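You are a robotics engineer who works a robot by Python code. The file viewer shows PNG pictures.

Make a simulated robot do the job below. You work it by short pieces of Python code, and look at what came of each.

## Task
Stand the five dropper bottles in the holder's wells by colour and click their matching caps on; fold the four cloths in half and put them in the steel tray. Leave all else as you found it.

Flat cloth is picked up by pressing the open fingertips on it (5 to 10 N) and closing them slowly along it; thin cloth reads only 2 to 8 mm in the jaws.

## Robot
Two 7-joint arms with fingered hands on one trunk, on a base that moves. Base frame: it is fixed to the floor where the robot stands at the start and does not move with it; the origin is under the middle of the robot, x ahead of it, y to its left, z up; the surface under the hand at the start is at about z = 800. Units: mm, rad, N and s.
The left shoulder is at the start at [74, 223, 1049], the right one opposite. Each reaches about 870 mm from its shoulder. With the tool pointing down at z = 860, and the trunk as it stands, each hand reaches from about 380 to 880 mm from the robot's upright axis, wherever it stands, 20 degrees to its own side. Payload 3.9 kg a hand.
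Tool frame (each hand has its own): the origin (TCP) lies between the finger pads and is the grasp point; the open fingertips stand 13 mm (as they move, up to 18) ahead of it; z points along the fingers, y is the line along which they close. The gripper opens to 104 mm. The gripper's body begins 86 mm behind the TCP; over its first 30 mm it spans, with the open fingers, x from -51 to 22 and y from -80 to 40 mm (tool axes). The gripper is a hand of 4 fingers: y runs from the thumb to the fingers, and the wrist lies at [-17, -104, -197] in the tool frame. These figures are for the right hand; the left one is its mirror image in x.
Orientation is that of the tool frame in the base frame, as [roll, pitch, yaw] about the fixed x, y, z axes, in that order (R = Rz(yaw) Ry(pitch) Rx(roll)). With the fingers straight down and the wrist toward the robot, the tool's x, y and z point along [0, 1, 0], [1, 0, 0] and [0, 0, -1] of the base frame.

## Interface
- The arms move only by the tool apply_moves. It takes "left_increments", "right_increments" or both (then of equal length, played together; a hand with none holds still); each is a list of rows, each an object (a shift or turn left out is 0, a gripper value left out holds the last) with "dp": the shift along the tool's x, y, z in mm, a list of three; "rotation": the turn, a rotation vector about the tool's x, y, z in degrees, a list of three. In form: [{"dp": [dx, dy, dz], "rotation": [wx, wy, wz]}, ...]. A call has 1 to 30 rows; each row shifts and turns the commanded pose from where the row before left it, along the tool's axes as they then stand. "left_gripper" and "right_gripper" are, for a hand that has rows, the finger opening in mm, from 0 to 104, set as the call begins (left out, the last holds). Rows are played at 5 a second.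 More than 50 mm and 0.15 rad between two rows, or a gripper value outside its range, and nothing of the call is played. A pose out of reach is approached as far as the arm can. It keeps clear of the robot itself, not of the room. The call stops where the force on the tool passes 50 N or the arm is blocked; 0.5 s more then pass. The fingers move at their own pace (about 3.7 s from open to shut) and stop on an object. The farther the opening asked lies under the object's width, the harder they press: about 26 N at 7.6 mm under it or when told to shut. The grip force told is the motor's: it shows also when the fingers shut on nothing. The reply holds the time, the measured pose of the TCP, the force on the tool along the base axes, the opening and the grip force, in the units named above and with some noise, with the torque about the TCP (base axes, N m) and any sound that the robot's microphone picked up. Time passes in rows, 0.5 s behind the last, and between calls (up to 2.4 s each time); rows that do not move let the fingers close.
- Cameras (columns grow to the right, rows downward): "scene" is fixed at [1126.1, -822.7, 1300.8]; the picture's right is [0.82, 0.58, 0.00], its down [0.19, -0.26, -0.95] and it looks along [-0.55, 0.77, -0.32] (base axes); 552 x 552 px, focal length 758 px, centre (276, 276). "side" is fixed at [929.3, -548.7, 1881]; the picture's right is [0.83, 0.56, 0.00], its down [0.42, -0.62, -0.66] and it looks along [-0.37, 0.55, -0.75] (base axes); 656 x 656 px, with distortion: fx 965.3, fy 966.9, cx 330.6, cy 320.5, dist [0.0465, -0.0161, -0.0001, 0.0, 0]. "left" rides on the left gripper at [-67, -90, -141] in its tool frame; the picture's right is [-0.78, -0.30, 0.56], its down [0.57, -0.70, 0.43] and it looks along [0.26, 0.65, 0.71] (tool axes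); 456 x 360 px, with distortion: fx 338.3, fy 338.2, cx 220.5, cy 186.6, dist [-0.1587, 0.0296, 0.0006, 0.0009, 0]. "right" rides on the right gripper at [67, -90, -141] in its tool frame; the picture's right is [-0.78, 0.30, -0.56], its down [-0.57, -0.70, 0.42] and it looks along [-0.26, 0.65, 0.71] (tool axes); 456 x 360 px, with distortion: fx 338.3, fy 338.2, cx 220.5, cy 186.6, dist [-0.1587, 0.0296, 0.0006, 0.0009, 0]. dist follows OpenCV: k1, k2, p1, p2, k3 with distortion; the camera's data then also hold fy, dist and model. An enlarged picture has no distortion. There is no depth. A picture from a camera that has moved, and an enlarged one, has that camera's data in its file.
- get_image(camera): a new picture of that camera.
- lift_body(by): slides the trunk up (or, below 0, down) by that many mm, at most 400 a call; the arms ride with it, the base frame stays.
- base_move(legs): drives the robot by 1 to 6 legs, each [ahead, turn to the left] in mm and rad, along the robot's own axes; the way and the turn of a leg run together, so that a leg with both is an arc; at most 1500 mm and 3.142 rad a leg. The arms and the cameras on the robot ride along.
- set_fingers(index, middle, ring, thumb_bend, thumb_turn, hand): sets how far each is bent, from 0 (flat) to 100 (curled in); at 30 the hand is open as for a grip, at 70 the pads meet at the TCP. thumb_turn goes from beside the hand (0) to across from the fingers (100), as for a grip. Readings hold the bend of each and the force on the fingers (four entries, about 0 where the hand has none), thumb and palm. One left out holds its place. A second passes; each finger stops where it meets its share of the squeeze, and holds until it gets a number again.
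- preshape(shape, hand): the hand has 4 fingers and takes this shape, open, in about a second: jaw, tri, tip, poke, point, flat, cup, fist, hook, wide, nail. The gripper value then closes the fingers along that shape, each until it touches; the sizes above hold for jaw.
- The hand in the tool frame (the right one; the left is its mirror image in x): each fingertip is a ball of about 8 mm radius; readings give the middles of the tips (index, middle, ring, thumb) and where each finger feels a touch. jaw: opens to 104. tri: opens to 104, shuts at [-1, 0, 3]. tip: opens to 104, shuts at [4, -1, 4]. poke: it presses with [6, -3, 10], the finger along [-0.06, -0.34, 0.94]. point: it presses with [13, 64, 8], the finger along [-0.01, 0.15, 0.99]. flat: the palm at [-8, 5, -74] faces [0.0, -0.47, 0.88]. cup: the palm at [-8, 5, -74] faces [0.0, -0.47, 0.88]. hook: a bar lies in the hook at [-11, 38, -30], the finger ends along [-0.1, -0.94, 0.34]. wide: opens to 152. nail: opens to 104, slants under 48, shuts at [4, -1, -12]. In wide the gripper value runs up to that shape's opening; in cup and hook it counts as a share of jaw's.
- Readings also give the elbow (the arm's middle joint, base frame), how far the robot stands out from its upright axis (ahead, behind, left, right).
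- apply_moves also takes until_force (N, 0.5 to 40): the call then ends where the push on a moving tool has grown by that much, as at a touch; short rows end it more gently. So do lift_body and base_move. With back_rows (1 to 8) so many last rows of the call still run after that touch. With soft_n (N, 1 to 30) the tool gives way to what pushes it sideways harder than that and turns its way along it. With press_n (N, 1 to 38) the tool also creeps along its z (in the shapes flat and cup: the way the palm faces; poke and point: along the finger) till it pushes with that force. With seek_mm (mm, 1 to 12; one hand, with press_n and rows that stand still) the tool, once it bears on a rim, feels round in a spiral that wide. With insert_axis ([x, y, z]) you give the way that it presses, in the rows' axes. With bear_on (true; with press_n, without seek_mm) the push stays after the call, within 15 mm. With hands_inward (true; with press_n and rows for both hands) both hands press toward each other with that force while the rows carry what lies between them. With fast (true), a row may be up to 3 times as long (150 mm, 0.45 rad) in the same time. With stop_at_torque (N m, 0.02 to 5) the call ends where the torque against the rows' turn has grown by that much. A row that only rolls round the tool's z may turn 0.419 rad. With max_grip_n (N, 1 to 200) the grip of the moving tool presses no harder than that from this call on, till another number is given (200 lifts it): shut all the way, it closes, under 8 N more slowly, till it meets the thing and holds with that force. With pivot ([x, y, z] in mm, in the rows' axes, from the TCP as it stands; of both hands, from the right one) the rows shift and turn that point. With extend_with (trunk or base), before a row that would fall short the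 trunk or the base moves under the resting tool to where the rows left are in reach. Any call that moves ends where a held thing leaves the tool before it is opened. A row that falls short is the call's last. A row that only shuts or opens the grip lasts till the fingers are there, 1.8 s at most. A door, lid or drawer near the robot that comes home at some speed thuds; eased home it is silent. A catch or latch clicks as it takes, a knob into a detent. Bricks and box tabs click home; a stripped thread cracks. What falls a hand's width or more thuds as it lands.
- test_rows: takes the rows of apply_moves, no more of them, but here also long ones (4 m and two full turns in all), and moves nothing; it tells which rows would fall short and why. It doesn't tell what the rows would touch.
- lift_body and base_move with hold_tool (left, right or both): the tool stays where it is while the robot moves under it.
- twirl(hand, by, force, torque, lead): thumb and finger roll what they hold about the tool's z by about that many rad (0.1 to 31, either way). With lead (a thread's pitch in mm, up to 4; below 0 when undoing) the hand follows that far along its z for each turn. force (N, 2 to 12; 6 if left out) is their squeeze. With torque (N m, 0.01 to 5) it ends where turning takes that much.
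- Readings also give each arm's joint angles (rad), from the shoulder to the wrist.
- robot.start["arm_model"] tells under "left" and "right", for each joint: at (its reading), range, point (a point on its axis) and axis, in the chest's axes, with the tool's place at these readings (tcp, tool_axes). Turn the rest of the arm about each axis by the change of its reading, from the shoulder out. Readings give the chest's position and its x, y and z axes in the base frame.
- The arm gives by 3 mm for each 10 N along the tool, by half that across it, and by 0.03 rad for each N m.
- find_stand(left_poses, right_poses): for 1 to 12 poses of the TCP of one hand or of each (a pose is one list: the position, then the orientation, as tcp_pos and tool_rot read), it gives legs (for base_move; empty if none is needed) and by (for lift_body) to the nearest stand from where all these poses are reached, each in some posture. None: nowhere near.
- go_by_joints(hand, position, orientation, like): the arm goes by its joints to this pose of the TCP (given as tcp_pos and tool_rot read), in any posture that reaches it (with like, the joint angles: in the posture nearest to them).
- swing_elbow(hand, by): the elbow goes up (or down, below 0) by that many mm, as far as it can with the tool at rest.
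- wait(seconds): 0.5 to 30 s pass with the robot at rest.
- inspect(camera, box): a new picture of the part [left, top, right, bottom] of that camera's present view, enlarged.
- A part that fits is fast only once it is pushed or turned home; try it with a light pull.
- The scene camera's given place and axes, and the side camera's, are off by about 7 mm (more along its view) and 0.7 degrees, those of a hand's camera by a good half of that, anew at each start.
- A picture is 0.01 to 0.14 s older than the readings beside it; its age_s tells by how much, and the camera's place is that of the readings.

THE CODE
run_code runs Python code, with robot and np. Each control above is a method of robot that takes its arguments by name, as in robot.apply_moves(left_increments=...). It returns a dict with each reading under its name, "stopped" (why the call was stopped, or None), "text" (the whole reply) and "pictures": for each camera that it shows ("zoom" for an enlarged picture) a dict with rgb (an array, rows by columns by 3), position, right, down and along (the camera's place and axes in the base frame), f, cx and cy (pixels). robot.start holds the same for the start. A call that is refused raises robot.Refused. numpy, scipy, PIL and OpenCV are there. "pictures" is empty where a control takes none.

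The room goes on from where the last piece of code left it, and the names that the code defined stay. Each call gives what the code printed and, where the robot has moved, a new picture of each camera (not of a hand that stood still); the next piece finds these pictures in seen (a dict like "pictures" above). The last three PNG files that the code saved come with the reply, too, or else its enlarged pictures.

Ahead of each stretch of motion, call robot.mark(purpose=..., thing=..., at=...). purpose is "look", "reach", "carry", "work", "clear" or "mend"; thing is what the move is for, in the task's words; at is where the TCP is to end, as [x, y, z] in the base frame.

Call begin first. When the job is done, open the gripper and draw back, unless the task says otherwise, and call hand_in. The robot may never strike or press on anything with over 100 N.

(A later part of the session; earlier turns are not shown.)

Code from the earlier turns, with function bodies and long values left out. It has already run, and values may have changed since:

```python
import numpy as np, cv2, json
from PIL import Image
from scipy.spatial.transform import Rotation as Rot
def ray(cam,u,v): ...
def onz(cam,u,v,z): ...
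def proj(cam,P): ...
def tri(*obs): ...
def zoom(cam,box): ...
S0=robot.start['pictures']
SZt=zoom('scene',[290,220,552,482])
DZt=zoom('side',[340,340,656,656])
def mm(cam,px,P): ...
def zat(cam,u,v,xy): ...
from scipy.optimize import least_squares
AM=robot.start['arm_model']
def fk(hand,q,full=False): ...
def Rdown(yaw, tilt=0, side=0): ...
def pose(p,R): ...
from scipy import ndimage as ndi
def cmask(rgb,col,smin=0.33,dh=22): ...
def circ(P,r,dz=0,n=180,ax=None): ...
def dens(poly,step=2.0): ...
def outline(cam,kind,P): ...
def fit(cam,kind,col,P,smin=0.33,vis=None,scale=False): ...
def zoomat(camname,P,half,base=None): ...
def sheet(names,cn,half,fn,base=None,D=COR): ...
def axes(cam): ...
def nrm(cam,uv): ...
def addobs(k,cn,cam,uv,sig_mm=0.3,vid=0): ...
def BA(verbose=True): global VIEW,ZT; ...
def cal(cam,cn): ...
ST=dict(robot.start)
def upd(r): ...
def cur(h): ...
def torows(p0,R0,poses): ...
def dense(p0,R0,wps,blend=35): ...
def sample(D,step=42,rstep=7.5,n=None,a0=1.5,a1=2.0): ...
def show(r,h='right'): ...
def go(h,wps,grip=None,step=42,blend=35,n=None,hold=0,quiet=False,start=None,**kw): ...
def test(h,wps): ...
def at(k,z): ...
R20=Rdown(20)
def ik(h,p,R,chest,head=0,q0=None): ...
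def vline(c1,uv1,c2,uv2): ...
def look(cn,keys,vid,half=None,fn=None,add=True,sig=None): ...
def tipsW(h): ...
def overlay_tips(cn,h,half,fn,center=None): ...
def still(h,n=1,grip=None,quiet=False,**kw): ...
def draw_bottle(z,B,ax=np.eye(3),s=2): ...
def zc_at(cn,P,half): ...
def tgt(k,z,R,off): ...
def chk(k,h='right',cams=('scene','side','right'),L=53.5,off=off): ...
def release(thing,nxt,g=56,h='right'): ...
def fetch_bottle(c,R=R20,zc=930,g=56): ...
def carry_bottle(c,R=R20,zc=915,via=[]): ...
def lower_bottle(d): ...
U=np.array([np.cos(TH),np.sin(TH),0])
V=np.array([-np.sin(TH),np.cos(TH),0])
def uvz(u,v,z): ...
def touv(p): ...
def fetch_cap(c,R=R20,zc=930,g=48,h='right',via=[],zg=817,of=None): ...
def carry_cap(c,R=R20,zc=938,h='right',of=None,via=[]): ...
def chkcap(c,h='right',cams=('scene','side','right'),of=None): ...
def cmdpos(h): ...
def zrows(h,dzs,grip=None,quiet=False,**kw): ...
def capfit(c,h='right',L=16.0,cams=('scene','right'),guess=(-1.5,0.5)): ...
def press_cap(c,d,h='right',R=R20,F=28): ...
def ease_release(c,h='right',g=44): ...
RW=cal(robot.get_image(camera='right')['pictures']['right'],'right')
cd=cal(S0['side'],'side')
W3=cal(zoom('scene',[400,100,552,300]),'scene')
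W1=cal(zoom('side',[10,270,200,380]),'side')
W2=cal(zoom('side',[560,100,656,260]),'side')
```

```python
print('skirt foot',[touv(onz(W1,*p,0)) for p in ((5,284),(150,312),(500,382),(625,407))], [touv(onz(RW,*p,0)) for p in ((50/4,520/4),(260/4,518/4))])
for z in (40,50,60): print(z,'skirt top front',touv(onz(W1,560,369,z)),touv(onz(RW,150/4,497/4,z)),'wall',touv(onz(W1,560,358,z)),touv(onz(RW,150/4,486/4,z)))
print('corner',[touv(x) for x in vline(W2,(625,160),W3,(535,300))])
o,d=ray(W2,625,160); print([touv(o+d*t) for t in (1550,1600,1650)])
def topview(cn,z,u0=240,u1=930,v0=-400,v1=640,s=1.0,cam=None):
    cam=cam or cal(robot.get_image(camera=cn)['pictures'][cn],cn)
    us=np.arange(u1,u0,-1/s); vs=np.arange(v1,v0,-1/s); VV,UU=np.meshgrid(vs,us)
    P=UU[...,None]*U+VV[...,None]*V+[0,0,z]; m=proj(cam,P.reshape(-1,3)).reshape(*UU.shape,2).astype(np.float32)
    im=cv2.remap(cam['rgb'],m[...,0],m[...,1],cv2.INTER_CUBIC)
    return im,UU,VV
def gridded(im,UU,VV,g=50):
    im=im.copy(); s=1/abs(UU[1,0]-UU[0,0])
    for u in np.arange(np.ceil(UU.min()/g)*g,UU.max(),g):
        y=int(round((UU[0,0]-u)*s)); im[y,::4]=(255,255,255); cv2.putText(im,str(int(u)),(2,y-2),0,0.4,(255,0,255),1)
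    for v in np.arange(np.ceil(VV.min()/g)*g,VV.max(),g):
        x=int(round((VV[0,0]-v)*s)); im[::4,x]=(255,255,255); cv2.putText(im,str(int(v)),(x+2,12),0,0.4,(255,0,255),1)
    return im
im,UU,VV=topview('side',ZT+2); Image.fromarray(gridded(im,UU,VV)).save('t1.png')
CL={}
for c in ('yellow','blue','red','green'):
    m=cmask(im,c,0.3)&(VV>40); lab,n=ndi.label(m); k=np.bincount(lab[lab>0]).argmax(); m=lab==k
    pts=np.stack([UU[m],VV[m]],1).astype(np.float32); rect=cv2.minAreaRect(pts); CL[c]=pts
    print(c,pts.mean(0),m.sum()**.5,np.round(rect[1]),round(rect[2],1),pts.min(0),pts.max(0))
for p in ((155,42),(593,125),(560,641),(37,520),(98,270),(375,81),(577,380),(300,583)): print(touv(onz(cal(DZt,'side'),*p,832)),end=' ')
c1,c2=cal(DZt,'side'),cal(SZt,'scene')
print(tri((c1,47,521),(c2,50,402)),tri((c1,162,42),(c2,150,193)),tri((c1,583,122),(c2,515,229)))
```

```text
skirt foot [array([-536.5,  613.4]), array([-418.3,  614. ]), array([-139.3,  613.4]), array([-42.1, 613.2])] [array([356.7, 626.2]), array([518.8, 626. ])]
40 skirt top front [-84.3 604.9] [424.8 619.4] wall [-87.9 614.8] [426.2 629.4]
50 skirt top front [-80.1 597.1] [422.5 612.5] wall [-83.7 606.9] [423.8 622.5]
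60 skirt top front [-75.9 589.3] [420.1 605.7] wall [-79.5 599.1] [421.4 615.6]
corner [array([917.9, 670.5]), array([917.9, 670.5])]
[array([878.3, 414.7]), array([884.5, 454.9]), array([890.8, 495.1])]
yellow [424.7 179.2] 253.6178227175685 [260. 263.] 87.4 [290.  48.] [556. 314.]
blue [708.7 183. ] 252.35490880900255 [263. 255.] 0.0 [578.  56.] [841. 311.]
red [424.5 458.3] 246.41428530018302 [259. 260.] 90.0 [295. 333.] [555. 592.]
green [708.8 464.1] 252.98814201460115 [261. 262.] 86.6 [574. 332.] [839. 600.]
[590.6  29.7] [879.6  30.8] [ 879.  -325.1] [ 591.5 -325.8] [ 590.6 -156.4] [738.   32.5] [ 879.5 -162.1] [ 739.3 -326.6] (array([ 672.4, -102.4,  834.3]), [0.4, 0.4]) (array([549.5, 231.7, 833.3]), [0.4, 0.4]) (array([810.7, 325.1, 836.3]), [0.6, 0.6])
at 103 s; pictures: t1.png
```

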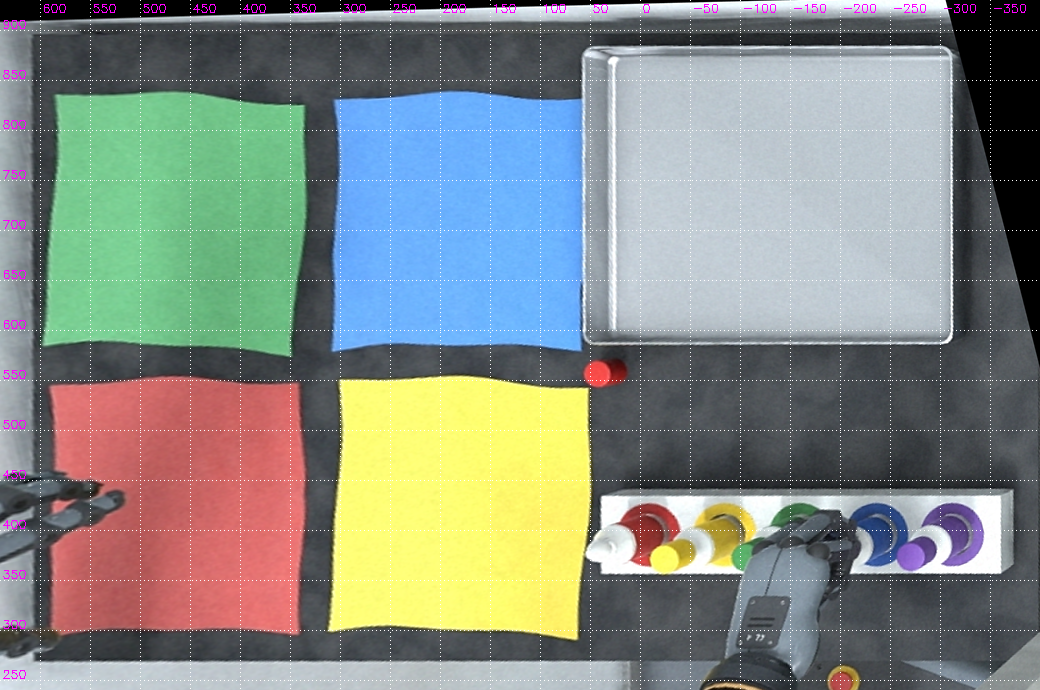

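```python
def RT(yaw=0,tilt=0,side=0): return Rdown(20+yaw,tilt,side)
def ik_sw(h,p,R,chest,head,phi=25):
    # IK with the elbow held phi degrees under the level of the shoulder-wrist line (outside)
    m=AM[h]; rg=np.array(m['range']); Rz=Rot.from_euler('z',head,degrees=True).as_matrix(); sg=1 if h=='left' else -1
    pl=Rz.T@(np.array(p)-np.array(chest)); Rl=Rz.T@R
    def res(q):
        T,A,P=fk(h,q,True); a=P[5]-P[1]; a/=np.linalg.norm(a); o=sg*np.cross([0,0,1],a); o/=np.linalg.norm(o); dn=sg*np.cross(o,a)
        e=P[3]-P[1]; ang=np.arctan2(e@dn,e@o)
        return np.concatenate([T-pl,200*Rot.from_matrix(A@Rl.T).as_rotvec(),[10*(ang-np.radians(phi))]])
    q0=np.array([1.0,0.8,-0.8,1.6,0.8,-1.3,0.9])
    s=least_squares(res,q0,bounds=(rg[:,0],rg[:,1]),max_nfev=80); q=s.x; r_=res(q)
    return q,np.linalg.norm(r_[:6]),np.minimum(q-rg[:,0],rg[:,1]-q),Rz@fk(h,q,True)[2][3]+chest,np.degrees(r_[6]/10)+phi
def ev(name,stand,L,Rr):
    u0,v0,hd,up=stand; ch=uvz(u0,v0,1049+up); s=f'{name:12s}{stand} '
    for h,(p,R) in (('left',L),('right',Rr)):
        q,e,mg,el,ph=ik_sw(h,uvz(*p),R,ch,20+hd); s+=f'| {h[0]} e{e:.0f} j{mg.argmin()+1} {mg.min():.2f} q4 {q[3]:.2f} q6 {q[5]:.2f} elb {touv(el)} {el[2]:.0f} phi{ph:.0f} '
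    print(s)
for up in (0,110):
    S=(-60,30,-10,up)
    ev('yellow',S,((424,280,812),RT()),((424,80,812),RT()))
    ev('yellow up',S,((450,270,960),RT()),((450,70,960),RT()))
    ev('tray near0',S,((735,-20,940),RT(0,25)),((735,-220,940),RT(0,25)))
    ev('tray near1',S,((612,-20,825),RT(0,25)),((612,-220,825),RT(0,25)))
    S=(-60,30,22,up)
    ev('red',S,((424,535,812),RT(10)),((424,358,812),RT(15)))
    ev('red up',S,((440,515,960),RT(10)),((440,338,960),RT(15)))
for S in ((70,20,-3,0),(70,20,-3,60)):
    ev('blue',S,((708,283,812),RT()),((708,83,812),RT()))
    ev('tray far0',S,((862,-20,940),RT(0,25)),((862,-220,940),RT(0,25)))
    ev('tray far1',S,((742,-20,825),RT(0,25)),((742,-220,825),RT(0,25)))
for S in ((70,20,22,0),(90,20,22,0),(90,60,20,0),(90,60,20,60)):
    ev('green',S,((708,540,812),RT(10)),((708,360,812),RT(15)))
```

```text
yellow      (-60, 30, -10, 0) | l e2 j4 0.00 q4 2.51 q6 -0.43 elb [111.5 437.3] 1250 phi-50 | r e0 j6 0.33 q4 1.97 q6 -1.67 elb [ 244.2 -271.8] 940 phi25 
yellow up   (-60, 30, -10, 0) | l e0 j4 0.05 q4 2.47 q6 -1.67 elb [137.2 503.5] 973 phi25 | r e0 j6 0.15 q4 1.93 q6 -1.85 elb [ 270.1 -255.3] 1007 phi25 
tray near0  (-60, 30, -10, 0) | l e0 j6 0.80 q4 1.35 q6 -1.20 elb [346.9 264.4] 996 phi25 | r e0 j2 1.07 q4 1.24 q6 -0.80 elb [ 232.8 -350. ] 1005 phi25 
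tray near1  (-60, 30, -10, 0) | l e0 j6 0.63 q4 1.78 q6 -1.37 elb [306.9 318.3] 924 phi25 | r e0 j4 0.75 q4 1.76 q6 -0.85 elb [ 135.8 -413.6] 924 phi25 
red         (-60, 30, 22, 0) | l e0 j4 0.68 q4 1.83 q6 -1.16 elb [-27.4 532.5] 943 phi25 | r e0 j6 0.36 q4 1.59 q6 -1.65 elb [353.1 -30.9] 958 phi25 
red up      (-60, 30, 22, 0) | l e0 j6 0.60 q4 1.82 q6 -1.41 elb [ 15.3 542.7] 1010 phi25 | r e0 j6 0.15 q4 1.65 q6 -1.85 elb [370.5 -28.2] 1021 phi25 
yellow      (-60, 30, -10, 110) | l e0 j4 0.16 q4 2.35 q6 -1.11 elb [ 26.7 486.9] 1010 phi25 | r e0 j6 0.54 q4 1.82 q6 -1.47 elb [ 223.8 -272.7] 1014 phi25 
yellow up   (-60, 30, -10, 110) | l e0 j4 0.03 q4 2.48 q6 -1.45 elb [ 91.  499.5] 1042 phi25 | r e0 j6 0.32 q4 1.93 q6 -1.69 elb [ 251.3 -272.3] 1067 phi25 
tray near0  (-60, 30, -10, 110) | l e0 j2 0.94 q4 1.25 q6 -1.06 elb [332.7 262.7] 1061 phi25 | r e0 j2 1.01 q4 1.14 q6 -0.62 elb [ 223.5 -340.7] 1070 phi25 
tray near1  (-60, 30, -10, 110) | l e0 j6 0.80 q4 1.57 q6 -1.21 elb [288.2 308.6] 999 phi25 | r e0 j4 0.98 q4 1.54 q6 -0.65 elb [ 127.5 -394.3] 999 phi25 
red         (-60, 30, 22, 110) | l e0 j4 0.82 q4 1.70 q6 -0.95 elb [-32.5 514.4] 1016 phi25 | r e0 j6 0.55 q4 1.44 q6 -1.46 elb [334.6 -34.3] 1028 phi25 
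red up      (-60, 30, 22, 110) | l e0 j4 0.67 q4 1.84 q6 -1.23 elb [ -5.9 534.6] 1069 phi25 | r e0 j6 0.31 q4 1.67 q6 -1.70 elb [364.3 -46.7] 1080 phi25 
blue        (70, 20, -3, 0) | l e0 j4 0.60 q4 1.91 q6 -1.26 elb [302.  465.6] 939 phi25 | r e0 j6 0.58 q4 1.47 q6 -1.42 elb [ 420. -229.] 964 phi25 
tray far0   (70, 20, -3, 0) | l e0 j2 0.84 q4 1.22 q6 -1.13 elb [455.1 251.1] 1005 phi25 | r e0 j4 1.09 q4 1.42 q6 -0.88 elb [ 372.5 -374.2] 993 phi25 
tray far1   (70, 20, -3, 0) | l e0 j6 0.69 q4 1.68 q6 -1.31 elb [417.5 310.5] 928 phi25 | r e0 j4 0.64 q4 1.87 q6 -0.89 elb [ 274.5 -426.2] 919 phi25 
blue        (70, 20, -3, 60) | l e0 j4 0.66 q4 1.85 q6 -1.15 elb [292.9 459.6] 978 phi25 | r e0 j6 0.69 q4 1.40 q6 -1.32 elb [ 411.1 -226.2] 1001 phi25 
tray far0   (70, 20, -3, 60) | l e0 j2 0.81 q4 1.18 q6 -1.06 elb [448.5 251.5] 1039 phi25 | r e0 j4 1.12 q4 1.39 q6 -0.79 elb [ 365.1 -371.8] 1027 phi25 
tray far1   (70, 20, -3, 60) | l e0 j6 0.78 q4 1.58 q6 -1.23 elb [407.4 306.4] 969 phi25 | r e0 j4 0.75 q4 1.76 q6 -0.78 elb [ 267.5 -417.9] 960 phi25 
green       (70, 20, 22, 0) | l e0 j4 1.00 q4 1.04 q6 -0.99 elb [257.7 467.3] 991 phi25 | r e0 j2 0.59 q4 1.00 q6 -1.30 elb [478.7  -7.6] 992 phi25 
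green       (90, 20, 22, 0) | l e0 j6 0.98 q4 1.17 q6 -1.02 elb [255.7 482. ] 982 phi25 | r e0 j2 0.61 q4 1.10 q6 -1.35 elb [501.1 -15.4] 986 phi25 
green       (90, 60, 20, 0) | l e0 j6 0.94 q4 1.34 q6 -1.07 elb [252.6 526. ] 971 phi25 | r e0 j6 0.62 q4 1.26 q6 -1.39 elb [508.1 -16.7] 976 phi25 
green       (90, 60, 20, 60) | l e0 j6 1.05 q4 1.27 q6 -0.96 elb [251.2 517.1] 1009 phi25 | r e0 j2 0.66 q4 1.19 q6 -1.28 elb [498.8 -14.9] 1013 phi25
at 103 s; pictures: none, as the robot has not moved
```

```python
up=150
S=(-90,38,-10,up)
q,e,mg,el,ph=ik_sw('right',at('c_red',817),Rdown(75),uvz(-90,38,1049+up),10); print('red cap',e,np.round(mg,2).tolist(),touv(el),el[2])
q,e,mg,el,ph=ik_sw('right',at('n_red',900),Rdown(35),uvz(-90,38,1049+up),10); print('red nozzle',e,np.round(mg,2).tolist(),touv(el),el[2])
ev('yellow',S,((424,280,812),RT()),((424,80,812),RT()))
ev('yellow up',S,((450,270,960),RT()),((450,70,960),RT()))
ev('tray near0',S,((735,-20,940),RT(0,25)),((735,-220,940),RT(0,25)))
ev('tray near1',S,((612,-20,825),RT(0,25)),((612,-220,825),RT(0,25)))
S=(-90,38,22,up)
ev('red',S,((424,535,812),RT(10)),((424,358,812),RT(15)))
ev('red up',S,((440,515,960),RT(10)),((440,338,960),RT(15)))
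S=(70,30,-3,up)
ev('blue',S,((708,283,812),RT()),((708,83,812),RT()))
ev('tray far0',S,((862,-20,940),RT(0,25)),((862,-220,940),RT(0,25)))
ev('tray far1',S,((742,-20,825),RT(0,25)),((742,-220,825),RT(0,25)))
S=(70,30,22,up)
ev('green',S,((708,540,812),RT(10)),((708,360,812),RT(15)))
```

```text
red cap 1.0398105484895985e-11 [1.9, 0.67, 1.45, 1.04, 1.63, 1.19, 2.75] [ 212.9 -240.8] 1077.0877185039365
red nozzle 2.286997034420039e-13 [1.97, 1.14, 1.4, 0.39, 2.4, 0.72, 1.93] [ 133.6 -374.1] 1062.4368825837942
yellow      (-90, 38, -10, 150) | l e0 j4 0.33 q4 2.18 q6 -1.04 elb [ 28.3 486.8] 1037 phi25 | r e0 j6 0.67 q4 1.66 q6 -1.34 elb [ 188.8 -258.6] 1044 phi25 
yellow up   (-90, 38, -10, 150) | l e0 j4 0.15 q4 2.36 q6 -1.37 elb [ 79.7 499.4] 1072 phi25 | r e0 j6 0.45 q4 1.82 q6 -1.56 elb [ 215.9 -266.4] 1096 phi25 
tray near0  (-90, 38, -10, 150) | l e0 j2 0.82 q4 0.98 q6 -0.90 elb [303.9 234.3] 1100 phi25 | r e0 j4 0.78 q4 0.81 q6 -0.43 elb [ 214.1 -292.6] 1113 phi25 
tray near1  (-90, 38, -10, 150) | l e0 j2 0.91 q4 1.33 q6 -1.08 elb [260.7 287.6] 1032 phi25 | r e0 j2 1.07 q4 1.27 q6 -0.50 elb [ 119.4 -361.6] 1033 phi25 
red         (-90, 38, 22, 150) | l e0 j4 0.99 q4 1.52 q6 -0.86 elb [-30.  510.5] 1047 phi25 | r e0 j2 0.61 q4 1.32 q6 -1.33 elb [299.5 -30.2] 1058 phi25 
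red up      (-90, 38, 22, 150) | l e0 j4 0.79 q4 1.72 q6 -1.15 elb [-12.1 532.1] 1098 phi25 | r e0 j6 0.42 q4 1.60 q6 -1.59 elb [333.2 -51.7] 1106 phi25 
blue        (70, 30, -3, 150) | l e0 j4 0.82 q4 1.70 q6 -0.97 elb [289.9 452. ] 1040 phi25 | r e0 j2 0.66 q4 1.25 q6 -1.14 elb [ 395.5 -210. ] 1061 phi25 
tray far0   (70, 30, -3, 150) | l e0 j2 0.72 q4 1.01 q6 -0.92 elb [437.9 241.5] 1098 phi25 | r e0 j2 1.15 q4 1.26 q6 -0.61 elb [ 355.4 -352.8] 1084 phi25 
tray far1   (70, 30, -3, 150) | l e0 j2 0.81 q4 1.33 q6 -1.09 elb [395.8 290.6] 1032 phi25 | r e0 j4 0.98 q4 1.53 q6 -0.60 elb [ 260.9 -390.8] 1024 phi25 
green       (70, 30, 22, 150) | l e0 j4 0.69 q4 0.72 q6 -0.69 elb [276.8 434.3] 1094 phi25 | r e0 j2 0.45 q4 0.71 q6 -0.98 elb [447.   18.6] 1092 phi25
at 103 s; pictures: none, as the robot has not moved
```

```python
ease_release('blue')
robot.mark(purpose='reach',thing='red cap',at=at('c_red',817).tolist())
r=upd(robot.lift_body(by=150)); show(r)
r=upd(robot.base_move(legs=[[66,np.radians(10)]])); show(r,'both')
def stand():
    x,y,h=ST['robot x, y, heading']; print('stand',touv(np.array([x,y,0])),round(np.degrees(h)-20,1),'chest z',ST['chest position'][2],'elbows',[(touv(np.array(ST[h+'_elbow'])).round().tolist(),ST[h+'_elbow'][2]) for h in('left','right')],ST['stands out'])
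stand()
o2=look('right',['c_red'],8,add=False)
```

```text
right t 107.7 tcp [ 464.3  -99.5 1049.2] yaw 20.3 z [-0.001, -0.002, -1.0] F [0.0, 0.4, -0.1] gap 44.4 grip 0.1 | stop: None
left t 109.4 tcp [ 314.8  473.4 1184.9] yaw 9.5 z [-0.008, -0.004, -1.0] F [-0.1, -0.5, 0.3] gap 103.9 grip 0.0 | stop: None
right t 109.4 tcp [ 538.4   11.6 1050.2] yaw 30.0 z [0.002, -0.001, -1.0] F [-0.2, 0.6, -0.3] gap 44.4 grip 0.0 | stop: None
stand [-82.1  39.3] -10.0 chest z 1196.1 elbows [([129.0, 512.0], 1154.1), ([145.0, -405.0], 1127.1)] [700.0, 240.0, 580.0, 470.0]
c_red right 0.4 shift on plane [-0.1  1.8]
at 109 s; pictures: scene, right, left, side, look_right.png
```

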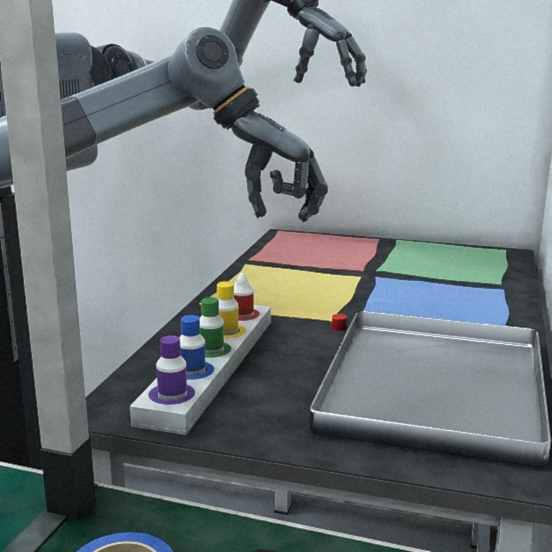

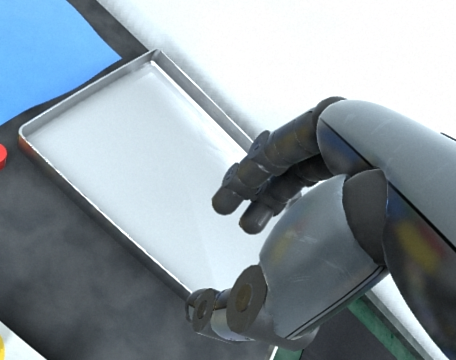

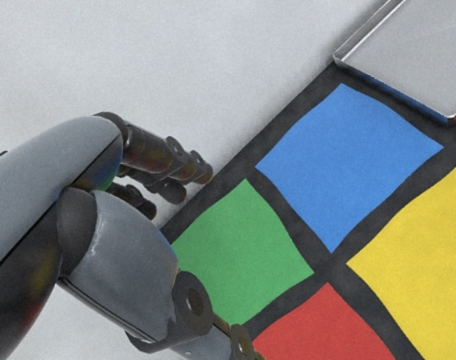

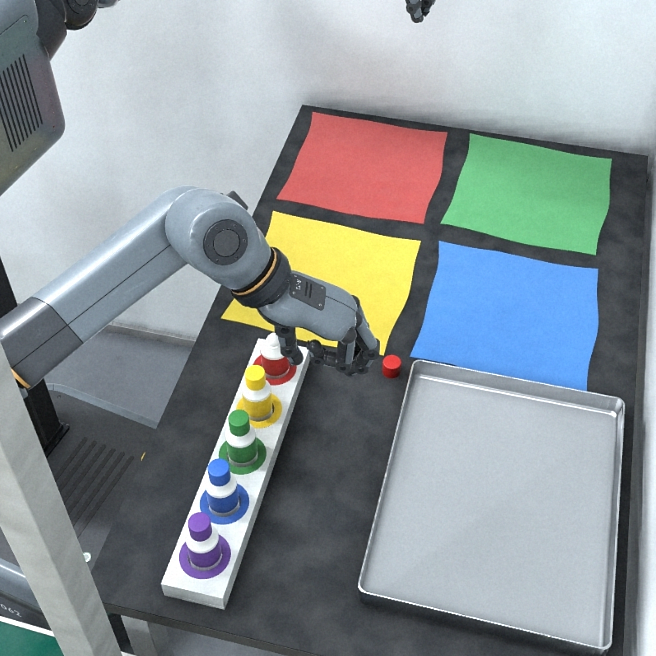

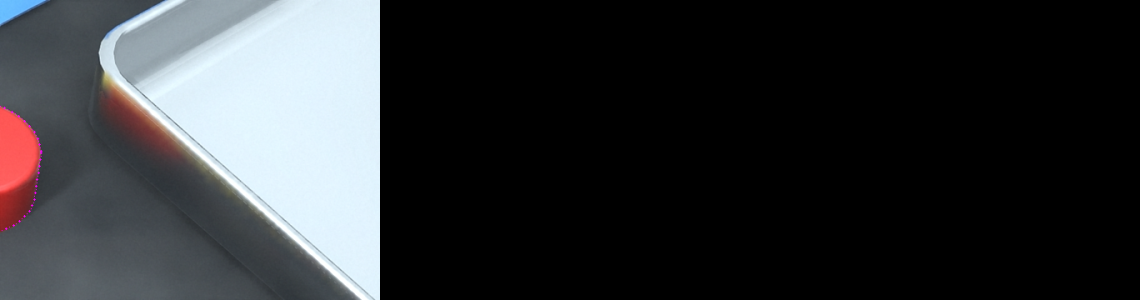

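```python
R80=Rdown(80); T=tgt('c_red',817.5,R80,np.array([-1.0,1.0]))
t=test('right',[([T[0],T[1],890],R80),(T,R80),([T[0],T[1],940],R80),(at('n_red',940),Rdown(30)),(at('n_red',885),Rdown(30))]); print(t)
if 'short' not in t:
    go('right',[([T[0],T[1],900],R80),([T[0],T[1],850],R80),(T,R80)],blend=40); stand()
    o2=look('right',['c_red'],9,add=False); print(ST['right_finger forces'])
```

```text
every row is in reach
right fingertips at the last pose, as now bent (base frame): [[412.0, 134.0, 881.0], [421.0, 116.0, 882.0], [400.0, 82.0, 939.0], [364.0, 95.0, 883.0]]
right t 112.1 tcp [515.1 216.6 816.6] yaw 80.1 z [-0.001, -0.001, -1.0] F [0.2, 0.6, 0.4] gap 44.4 grip 0.0 | stop: None
   > right joints allow a turn about the tool's z of: [1.92, -0.349]
stand [-82.1  39.3] -10.0 chest z 1196.2 elbows [([129.0, 512.0], 1154.1), ([213.0, -234.0], 1067.1)] [700.0, 240.0, 580.0, 300.0]
c_red right 1.0 shift on plane [0.5 1.1]
[0.0, 0.0, 0.0, 0.1, 0.1, 0.0]
at 112 s; pictures: scene, right, side, look_right.png
```

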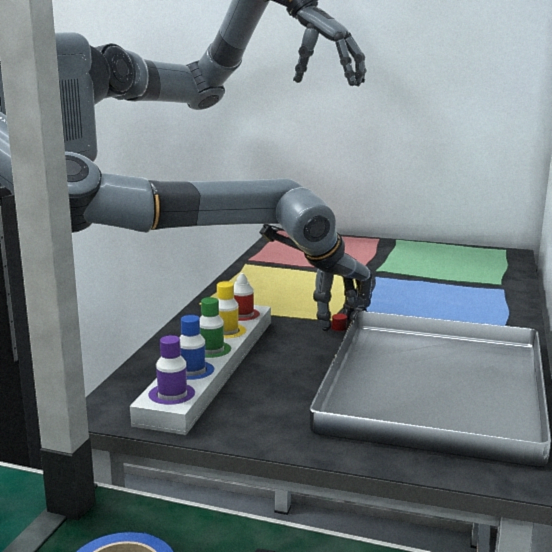

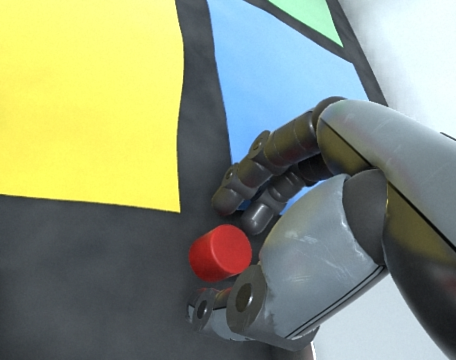

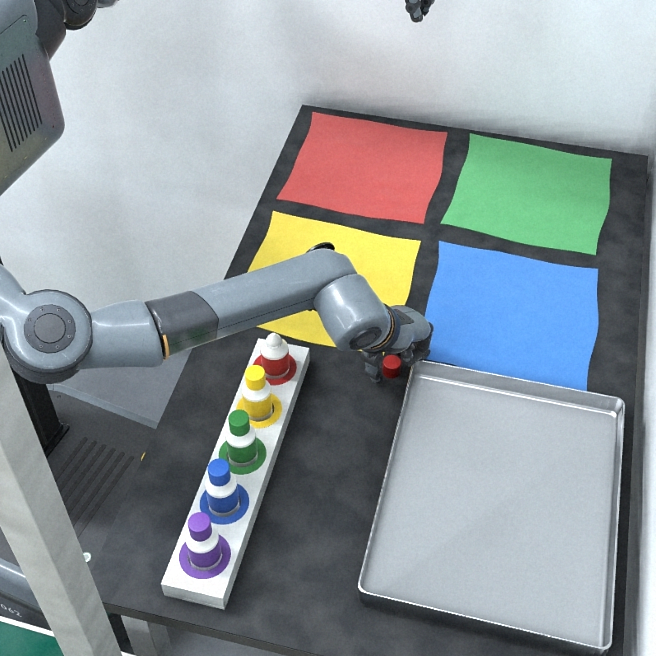

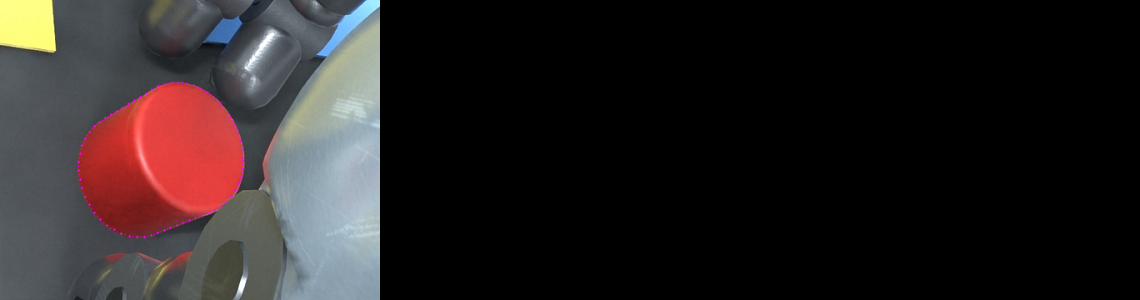

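```python
r=still('right',1,grip=0,max_grip_n=26); print(ST['right_fingertips'],ST['right_finger forces'])
if 12<ST['right_finger_gap']<22:
    offc=np.array([-1.2,2.0,0]); R28=Rdown(28)
    p,R=cur('right'); T=tgt('n_red',922,R28,offc)
    robot.mark(purpose='carry',thing='red cap',at=[T[0],T[1],903.])
    go('right',[([p[0],p[1],865],R),([T[0]+45,T[1]+38,940],Rdown(42)),([T[0],T[1],940],R28),(T,R28)],blend=25)
    d=capfit('red',L=16.5)
```

```text
right t 114.0 tcp [515.2 216.7 817.2] yaw 80.0 z [-0.001, -0.001, -1.0] F [0.1, 0.2, 1.2] gap 12.6 grip 20.0 | stop: None
   > right joints allow a turn about the tool's z of: [1.92, -0.349]
[[8.5, 14.5, 5.5], [-10.5, 12.9, 3.9], [-30.1, -7.2, -57.8], [-1.4, -17.7, 2.7]] [11.4, 8.8, 0.1, 0.0, 19.9, 0.0]
right t 116.6 tcp [388.2 110.2 921.8] yaw 28.0 z [-0.003, 0.003, -1.0] F [-0.1, 0.4, -0.1] gap 10.5 grip 26.4 | stop: None
   > right joints allow a turn about the tool's z of: [0.698, -4.189]
scene 0.73; right 0.57; top [390.1 110.  929. ] [0.3, 0.3] in tool [-1.   1.6 -7.2] correction [0.4 0.7]
at 117 s; pictures: scene, right, side, t_cap.png
```

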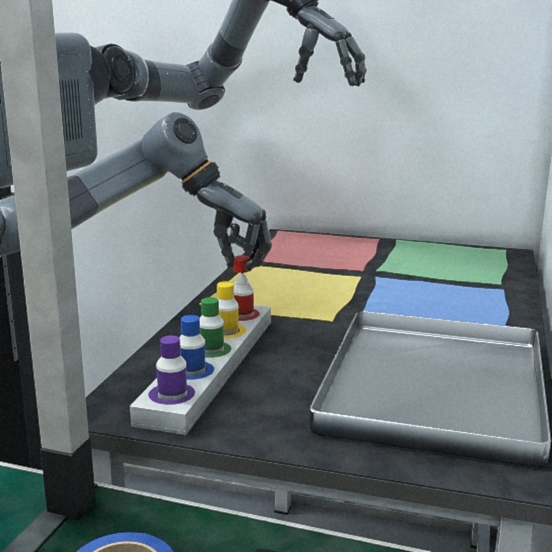

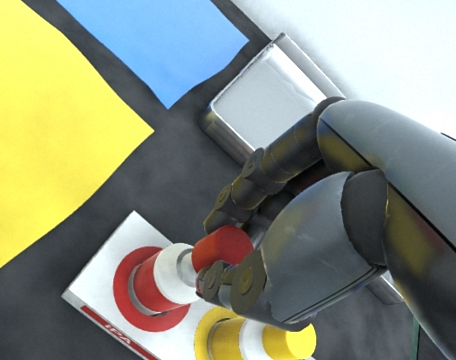

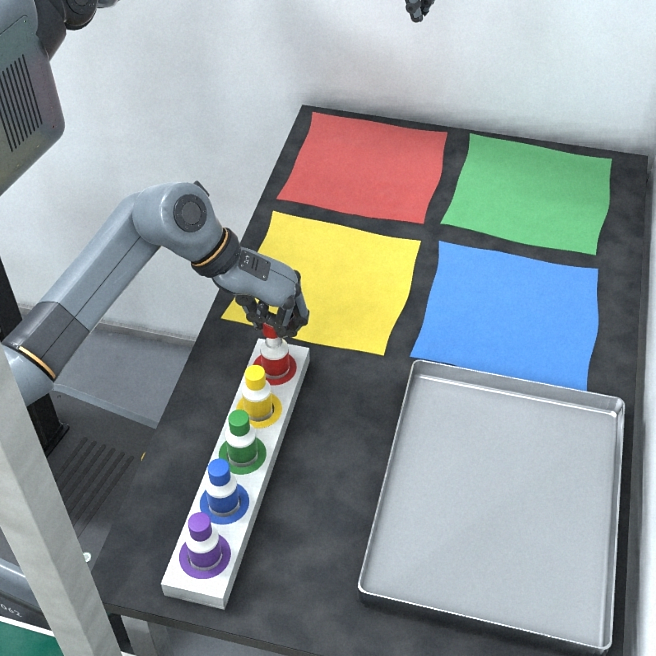

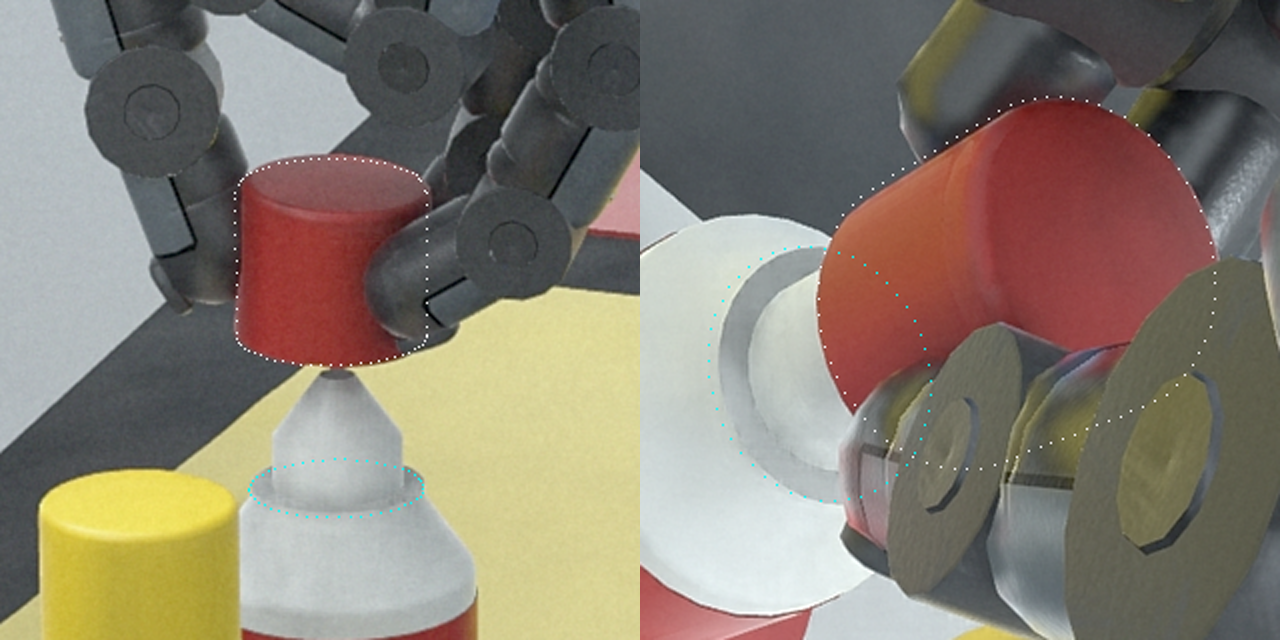

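```python
print(press_cap('red',(0.9,0.5),R=R28))
B=at('n_red',806.3); Image.fromarray(draw_bottle(zc_at('scene',B+[0,0,60],46),B)).save('t1.png')
```

```text
right t 118.0 tcp [389.1 111.3 903.1] yaw 28.0 z [0.004, -0.004, -1.0] F [0.5, 0.4, 4.1] gap 10.5 grip 25.6 | stop: None
   > right joints allow a turn about the tool's z of: [0.873, -4.014]
right t 119.6 tcp [389.5 112.6 899.9] yaw 28.1 z [0.022, 0.006, -1.0] F [0.5, -1.5, 27.3] gap 11.5 grip 25.6 | stop: None
   > right joints allow a turn about the tool's z of: [0.873, -4.014]
   > heard: snap
True
at 120 s; pictures: scene, right, side, t1.png
```

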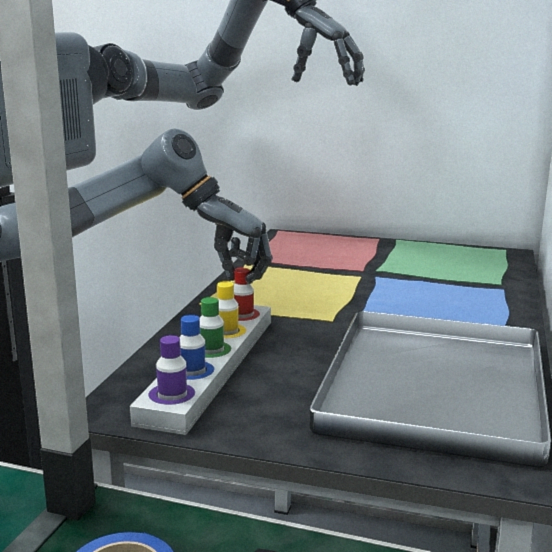

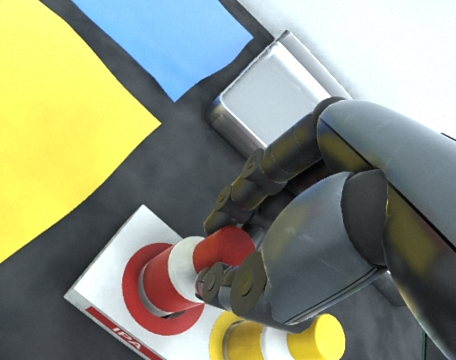

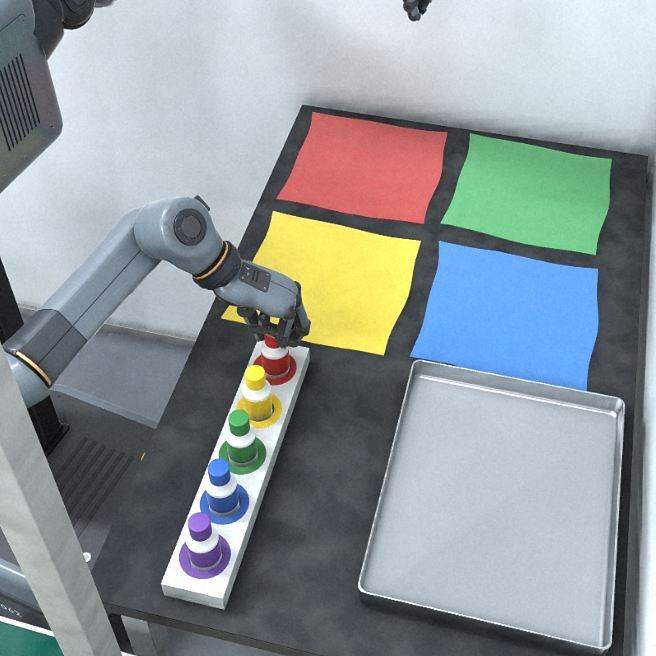

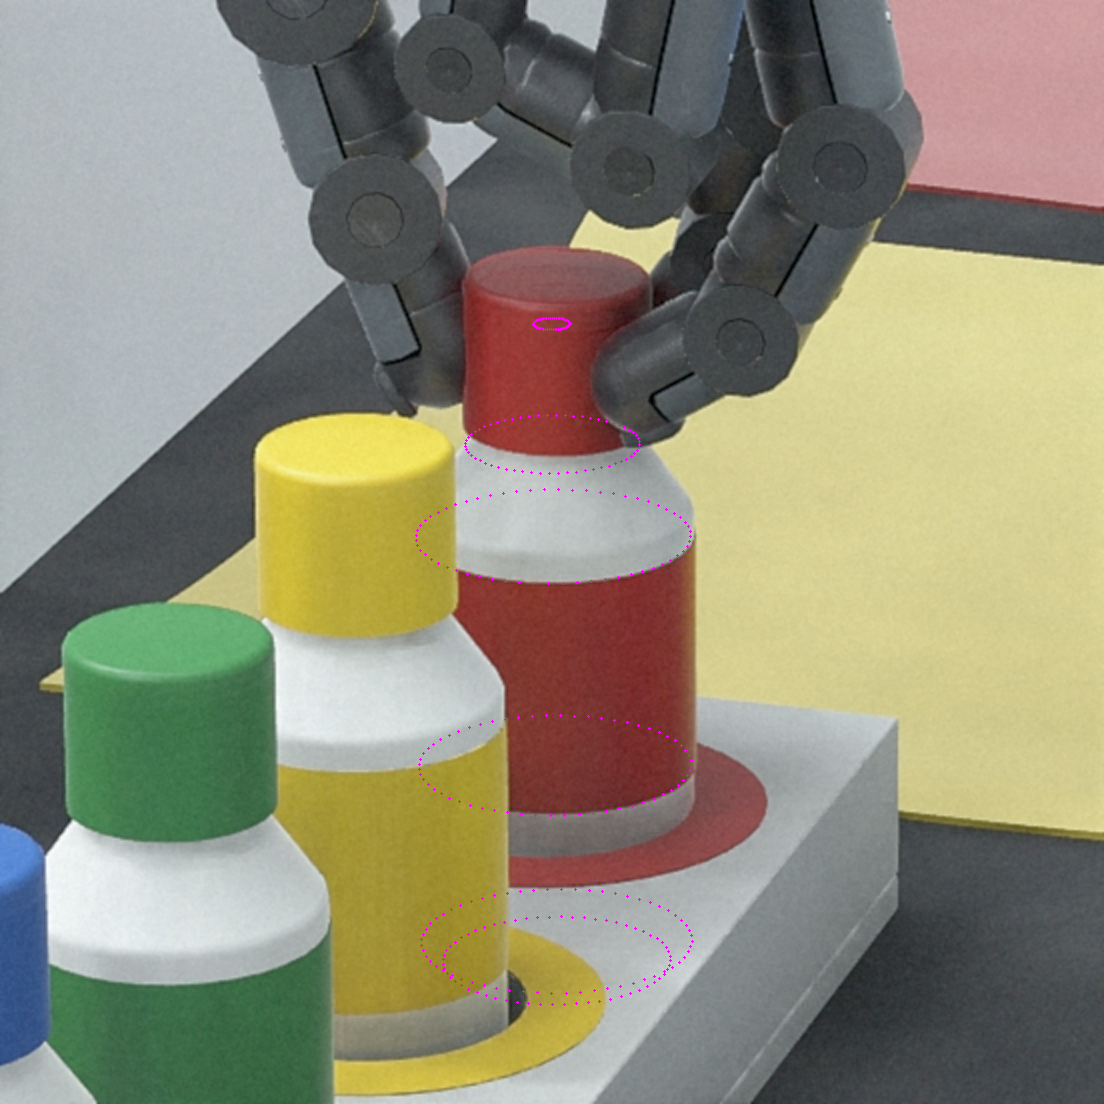

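```python
def plan2(wl,wr,step=42,blend=35,sl=None,sr=None,n=None,**k):
    sl=sl or cur('left'); sr=sr or cur('right')
    Dl=dense(*sl,wl,blend); Dr=dense(*sr,wr,blend)
    n=n or max(len(sample(Dl,step,**k)),len(sample(Dr,step,**k)))
    return torows(*sl,sample(Dl,step,n=n,**k)),torows(*sr,sample(Dr,step,n=n,**k))
def play2(rl,rr,grip=None,quiet=False,**kw):
    a=dict(left_increments=rl,right_increments=rr)
    if grip is not None: a['left_gripper']=grip; a['right_gripper']=grip
    r=upd(robot.apply_moves(**a,**kw))
    if not quiet:
        for h in('left','right'):
            p,R=cur(h); print(h,'t',ST['clock'],'uv',touv(p),'z',p[2],'yaw',round(np.degrees(np.arctan2(R[1,1],R[0,1]))-20,1),'F',ST[h+'_wrist_force'],'gap',ST[h+'_finger_gap'],'grip',ST[h+'_gripper_force'],'ff',ST[h+'_finger forces'])
        for l in r['text'].split('\n'):
            if not l.startswith(('left','right','clock','trunk','robot x','stands','chest')) and l.strip(): print('   >',l)
        stand()
    return r
def go2(wl,wr,grip=None,step=42,blend=35,sl=None,sr=None,n=None,**kw):
    return play2(*plan2(wl,wr,step,blend,sl,sr,n),grip=grip,**kw)
def test2(rl,rr):
    t=robot.test_rows(left_increments=rl,right_increments=rr)['text']; print('\n'.join(l for l in t.split('\n') if 'fingertips' not in l)); return 'short' not in t
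def midline(c,v):
    P=CL[c]; s=P[np.abs(P[:,1]-v)<4][:,0]; return s.min(),s.max(),(s.min()+s.max())/2
def sides(c,u):
    P=CL[c]; s=P[np.abs(P[:,0]-u)<15][:,1]; return s.min(),s.max()
for c,vs in dict(yellow=(80,180,275),blue=(85,183,280),red=(360,450,535),green=(360,450,540)).items(): print(c,[midline(c,v) for v in vs],sides(c,CL[c][:,0].mean()))
ease_release('red',g=46)
```

```text
yellow [(np.float32(291.0), np.float32(544.0), np.float32(417.5)), (np.float32(299.0), np.float32(556.0), np.float32(427.5)), (np.float32(303.0), np.float32(552.0), np.float32(427.5))] (np.float32(48.0), np.float32(308.0))
blue [(np.float32(580.0), np.float32(832.0), np.float32(706.0)), (np.float32(583.0), np.float32(841.0), np.float32(712.0)), (np.float32(581.0), np.float32(834.0), np.float32(707.5))] (np.float32(58.0), np.float32(309.0))
red [(np.float32(296.0), np.float32(547.0), np.float32(421.5)), (np.float32(300.0), np.float32(555.0), np.float32(427.5)), (np.float32(300.0), np.float32(548.0), np.float32(424.0))] (np.float32(333.0), np.float32(547.0))
green [(np.float32(574.0), np.float32(827.0), np.float32(700.5)), (np.float32(583.0), np.float32(838.0), np.float32(710.5)), (np.float32(588.0), np.float32(836.0), np.float32(712.0))] (np.float32(332.0), np.float32(593.0))
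at 122 s; pictures: scene, right, side
```

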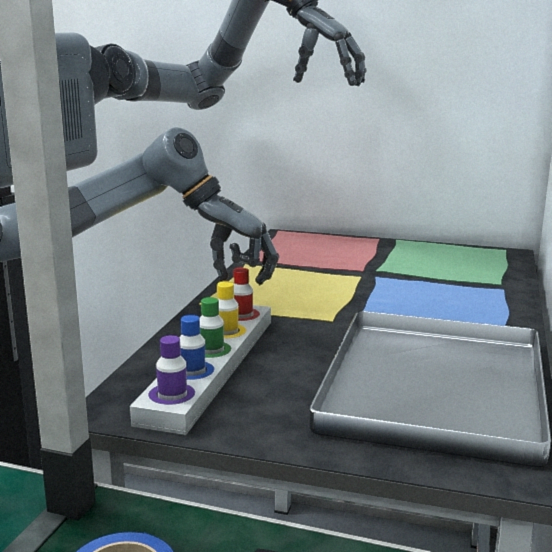

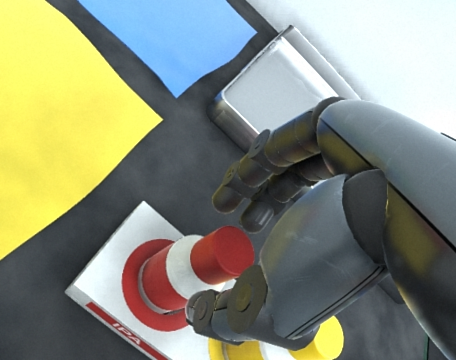

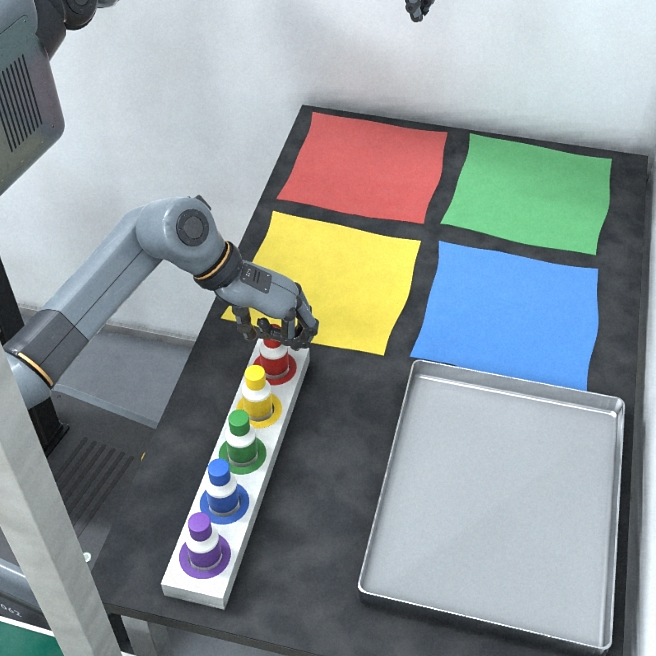

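```python
Ry=RT(-2,1)
pl,Rl=cur('left'); pr,Rr=cur('right')
L=uvz(426.5,278,826); Q=uvz(418.5,82,826)
robot.mark(purpose='reach',thing='yellow cloth',at=uvz(418.5,82,814).tolist())
rl,rr=plan2([(uvz(465,290,1040),RT(-8)),(L+[0,0,60],Ry),(L,Ry)],[([pr[0],pr[1],938],Rr),(Q+[0,0,112],Ry),(Q,Ry)],blend=28)
print(len(rl))
if test2(rl,rr): r=play2(rl,rr,grip=48)
overlay_tips('side','left',60,'t1.png'); _=overlay_tips('scene','left',50,'t2.png')
```

```text
11
every row is in reach
left t 124.6 uv [425.9 277.3] z 825.6 yaw -1.9 F [0.0, 0.0, -0.2] gap 47.2 grip 0.1 ff [0.1, 0.1, 0.0, 0.0, 0.1, 0.1]
right t 124.6 uv [418.4  81.6] z 825.7 yaw -1.9 F [0.2, 0.4, 0.0] gap 47.2 grip 0.0 ff [0.0, 0.0, 0.0, 0.0, 0.0, 0.0]
stand [-82.1  39.3] -10.0 chest z 1195.8 elbows [([21.0, 480.0], 1024.8), ([163.0, -246.0], 1003.1)] [560.0, 240.0, 540.0, 300.0]
at 125 s; pictures: scene, right, left, side, t1.png, t2.png
```

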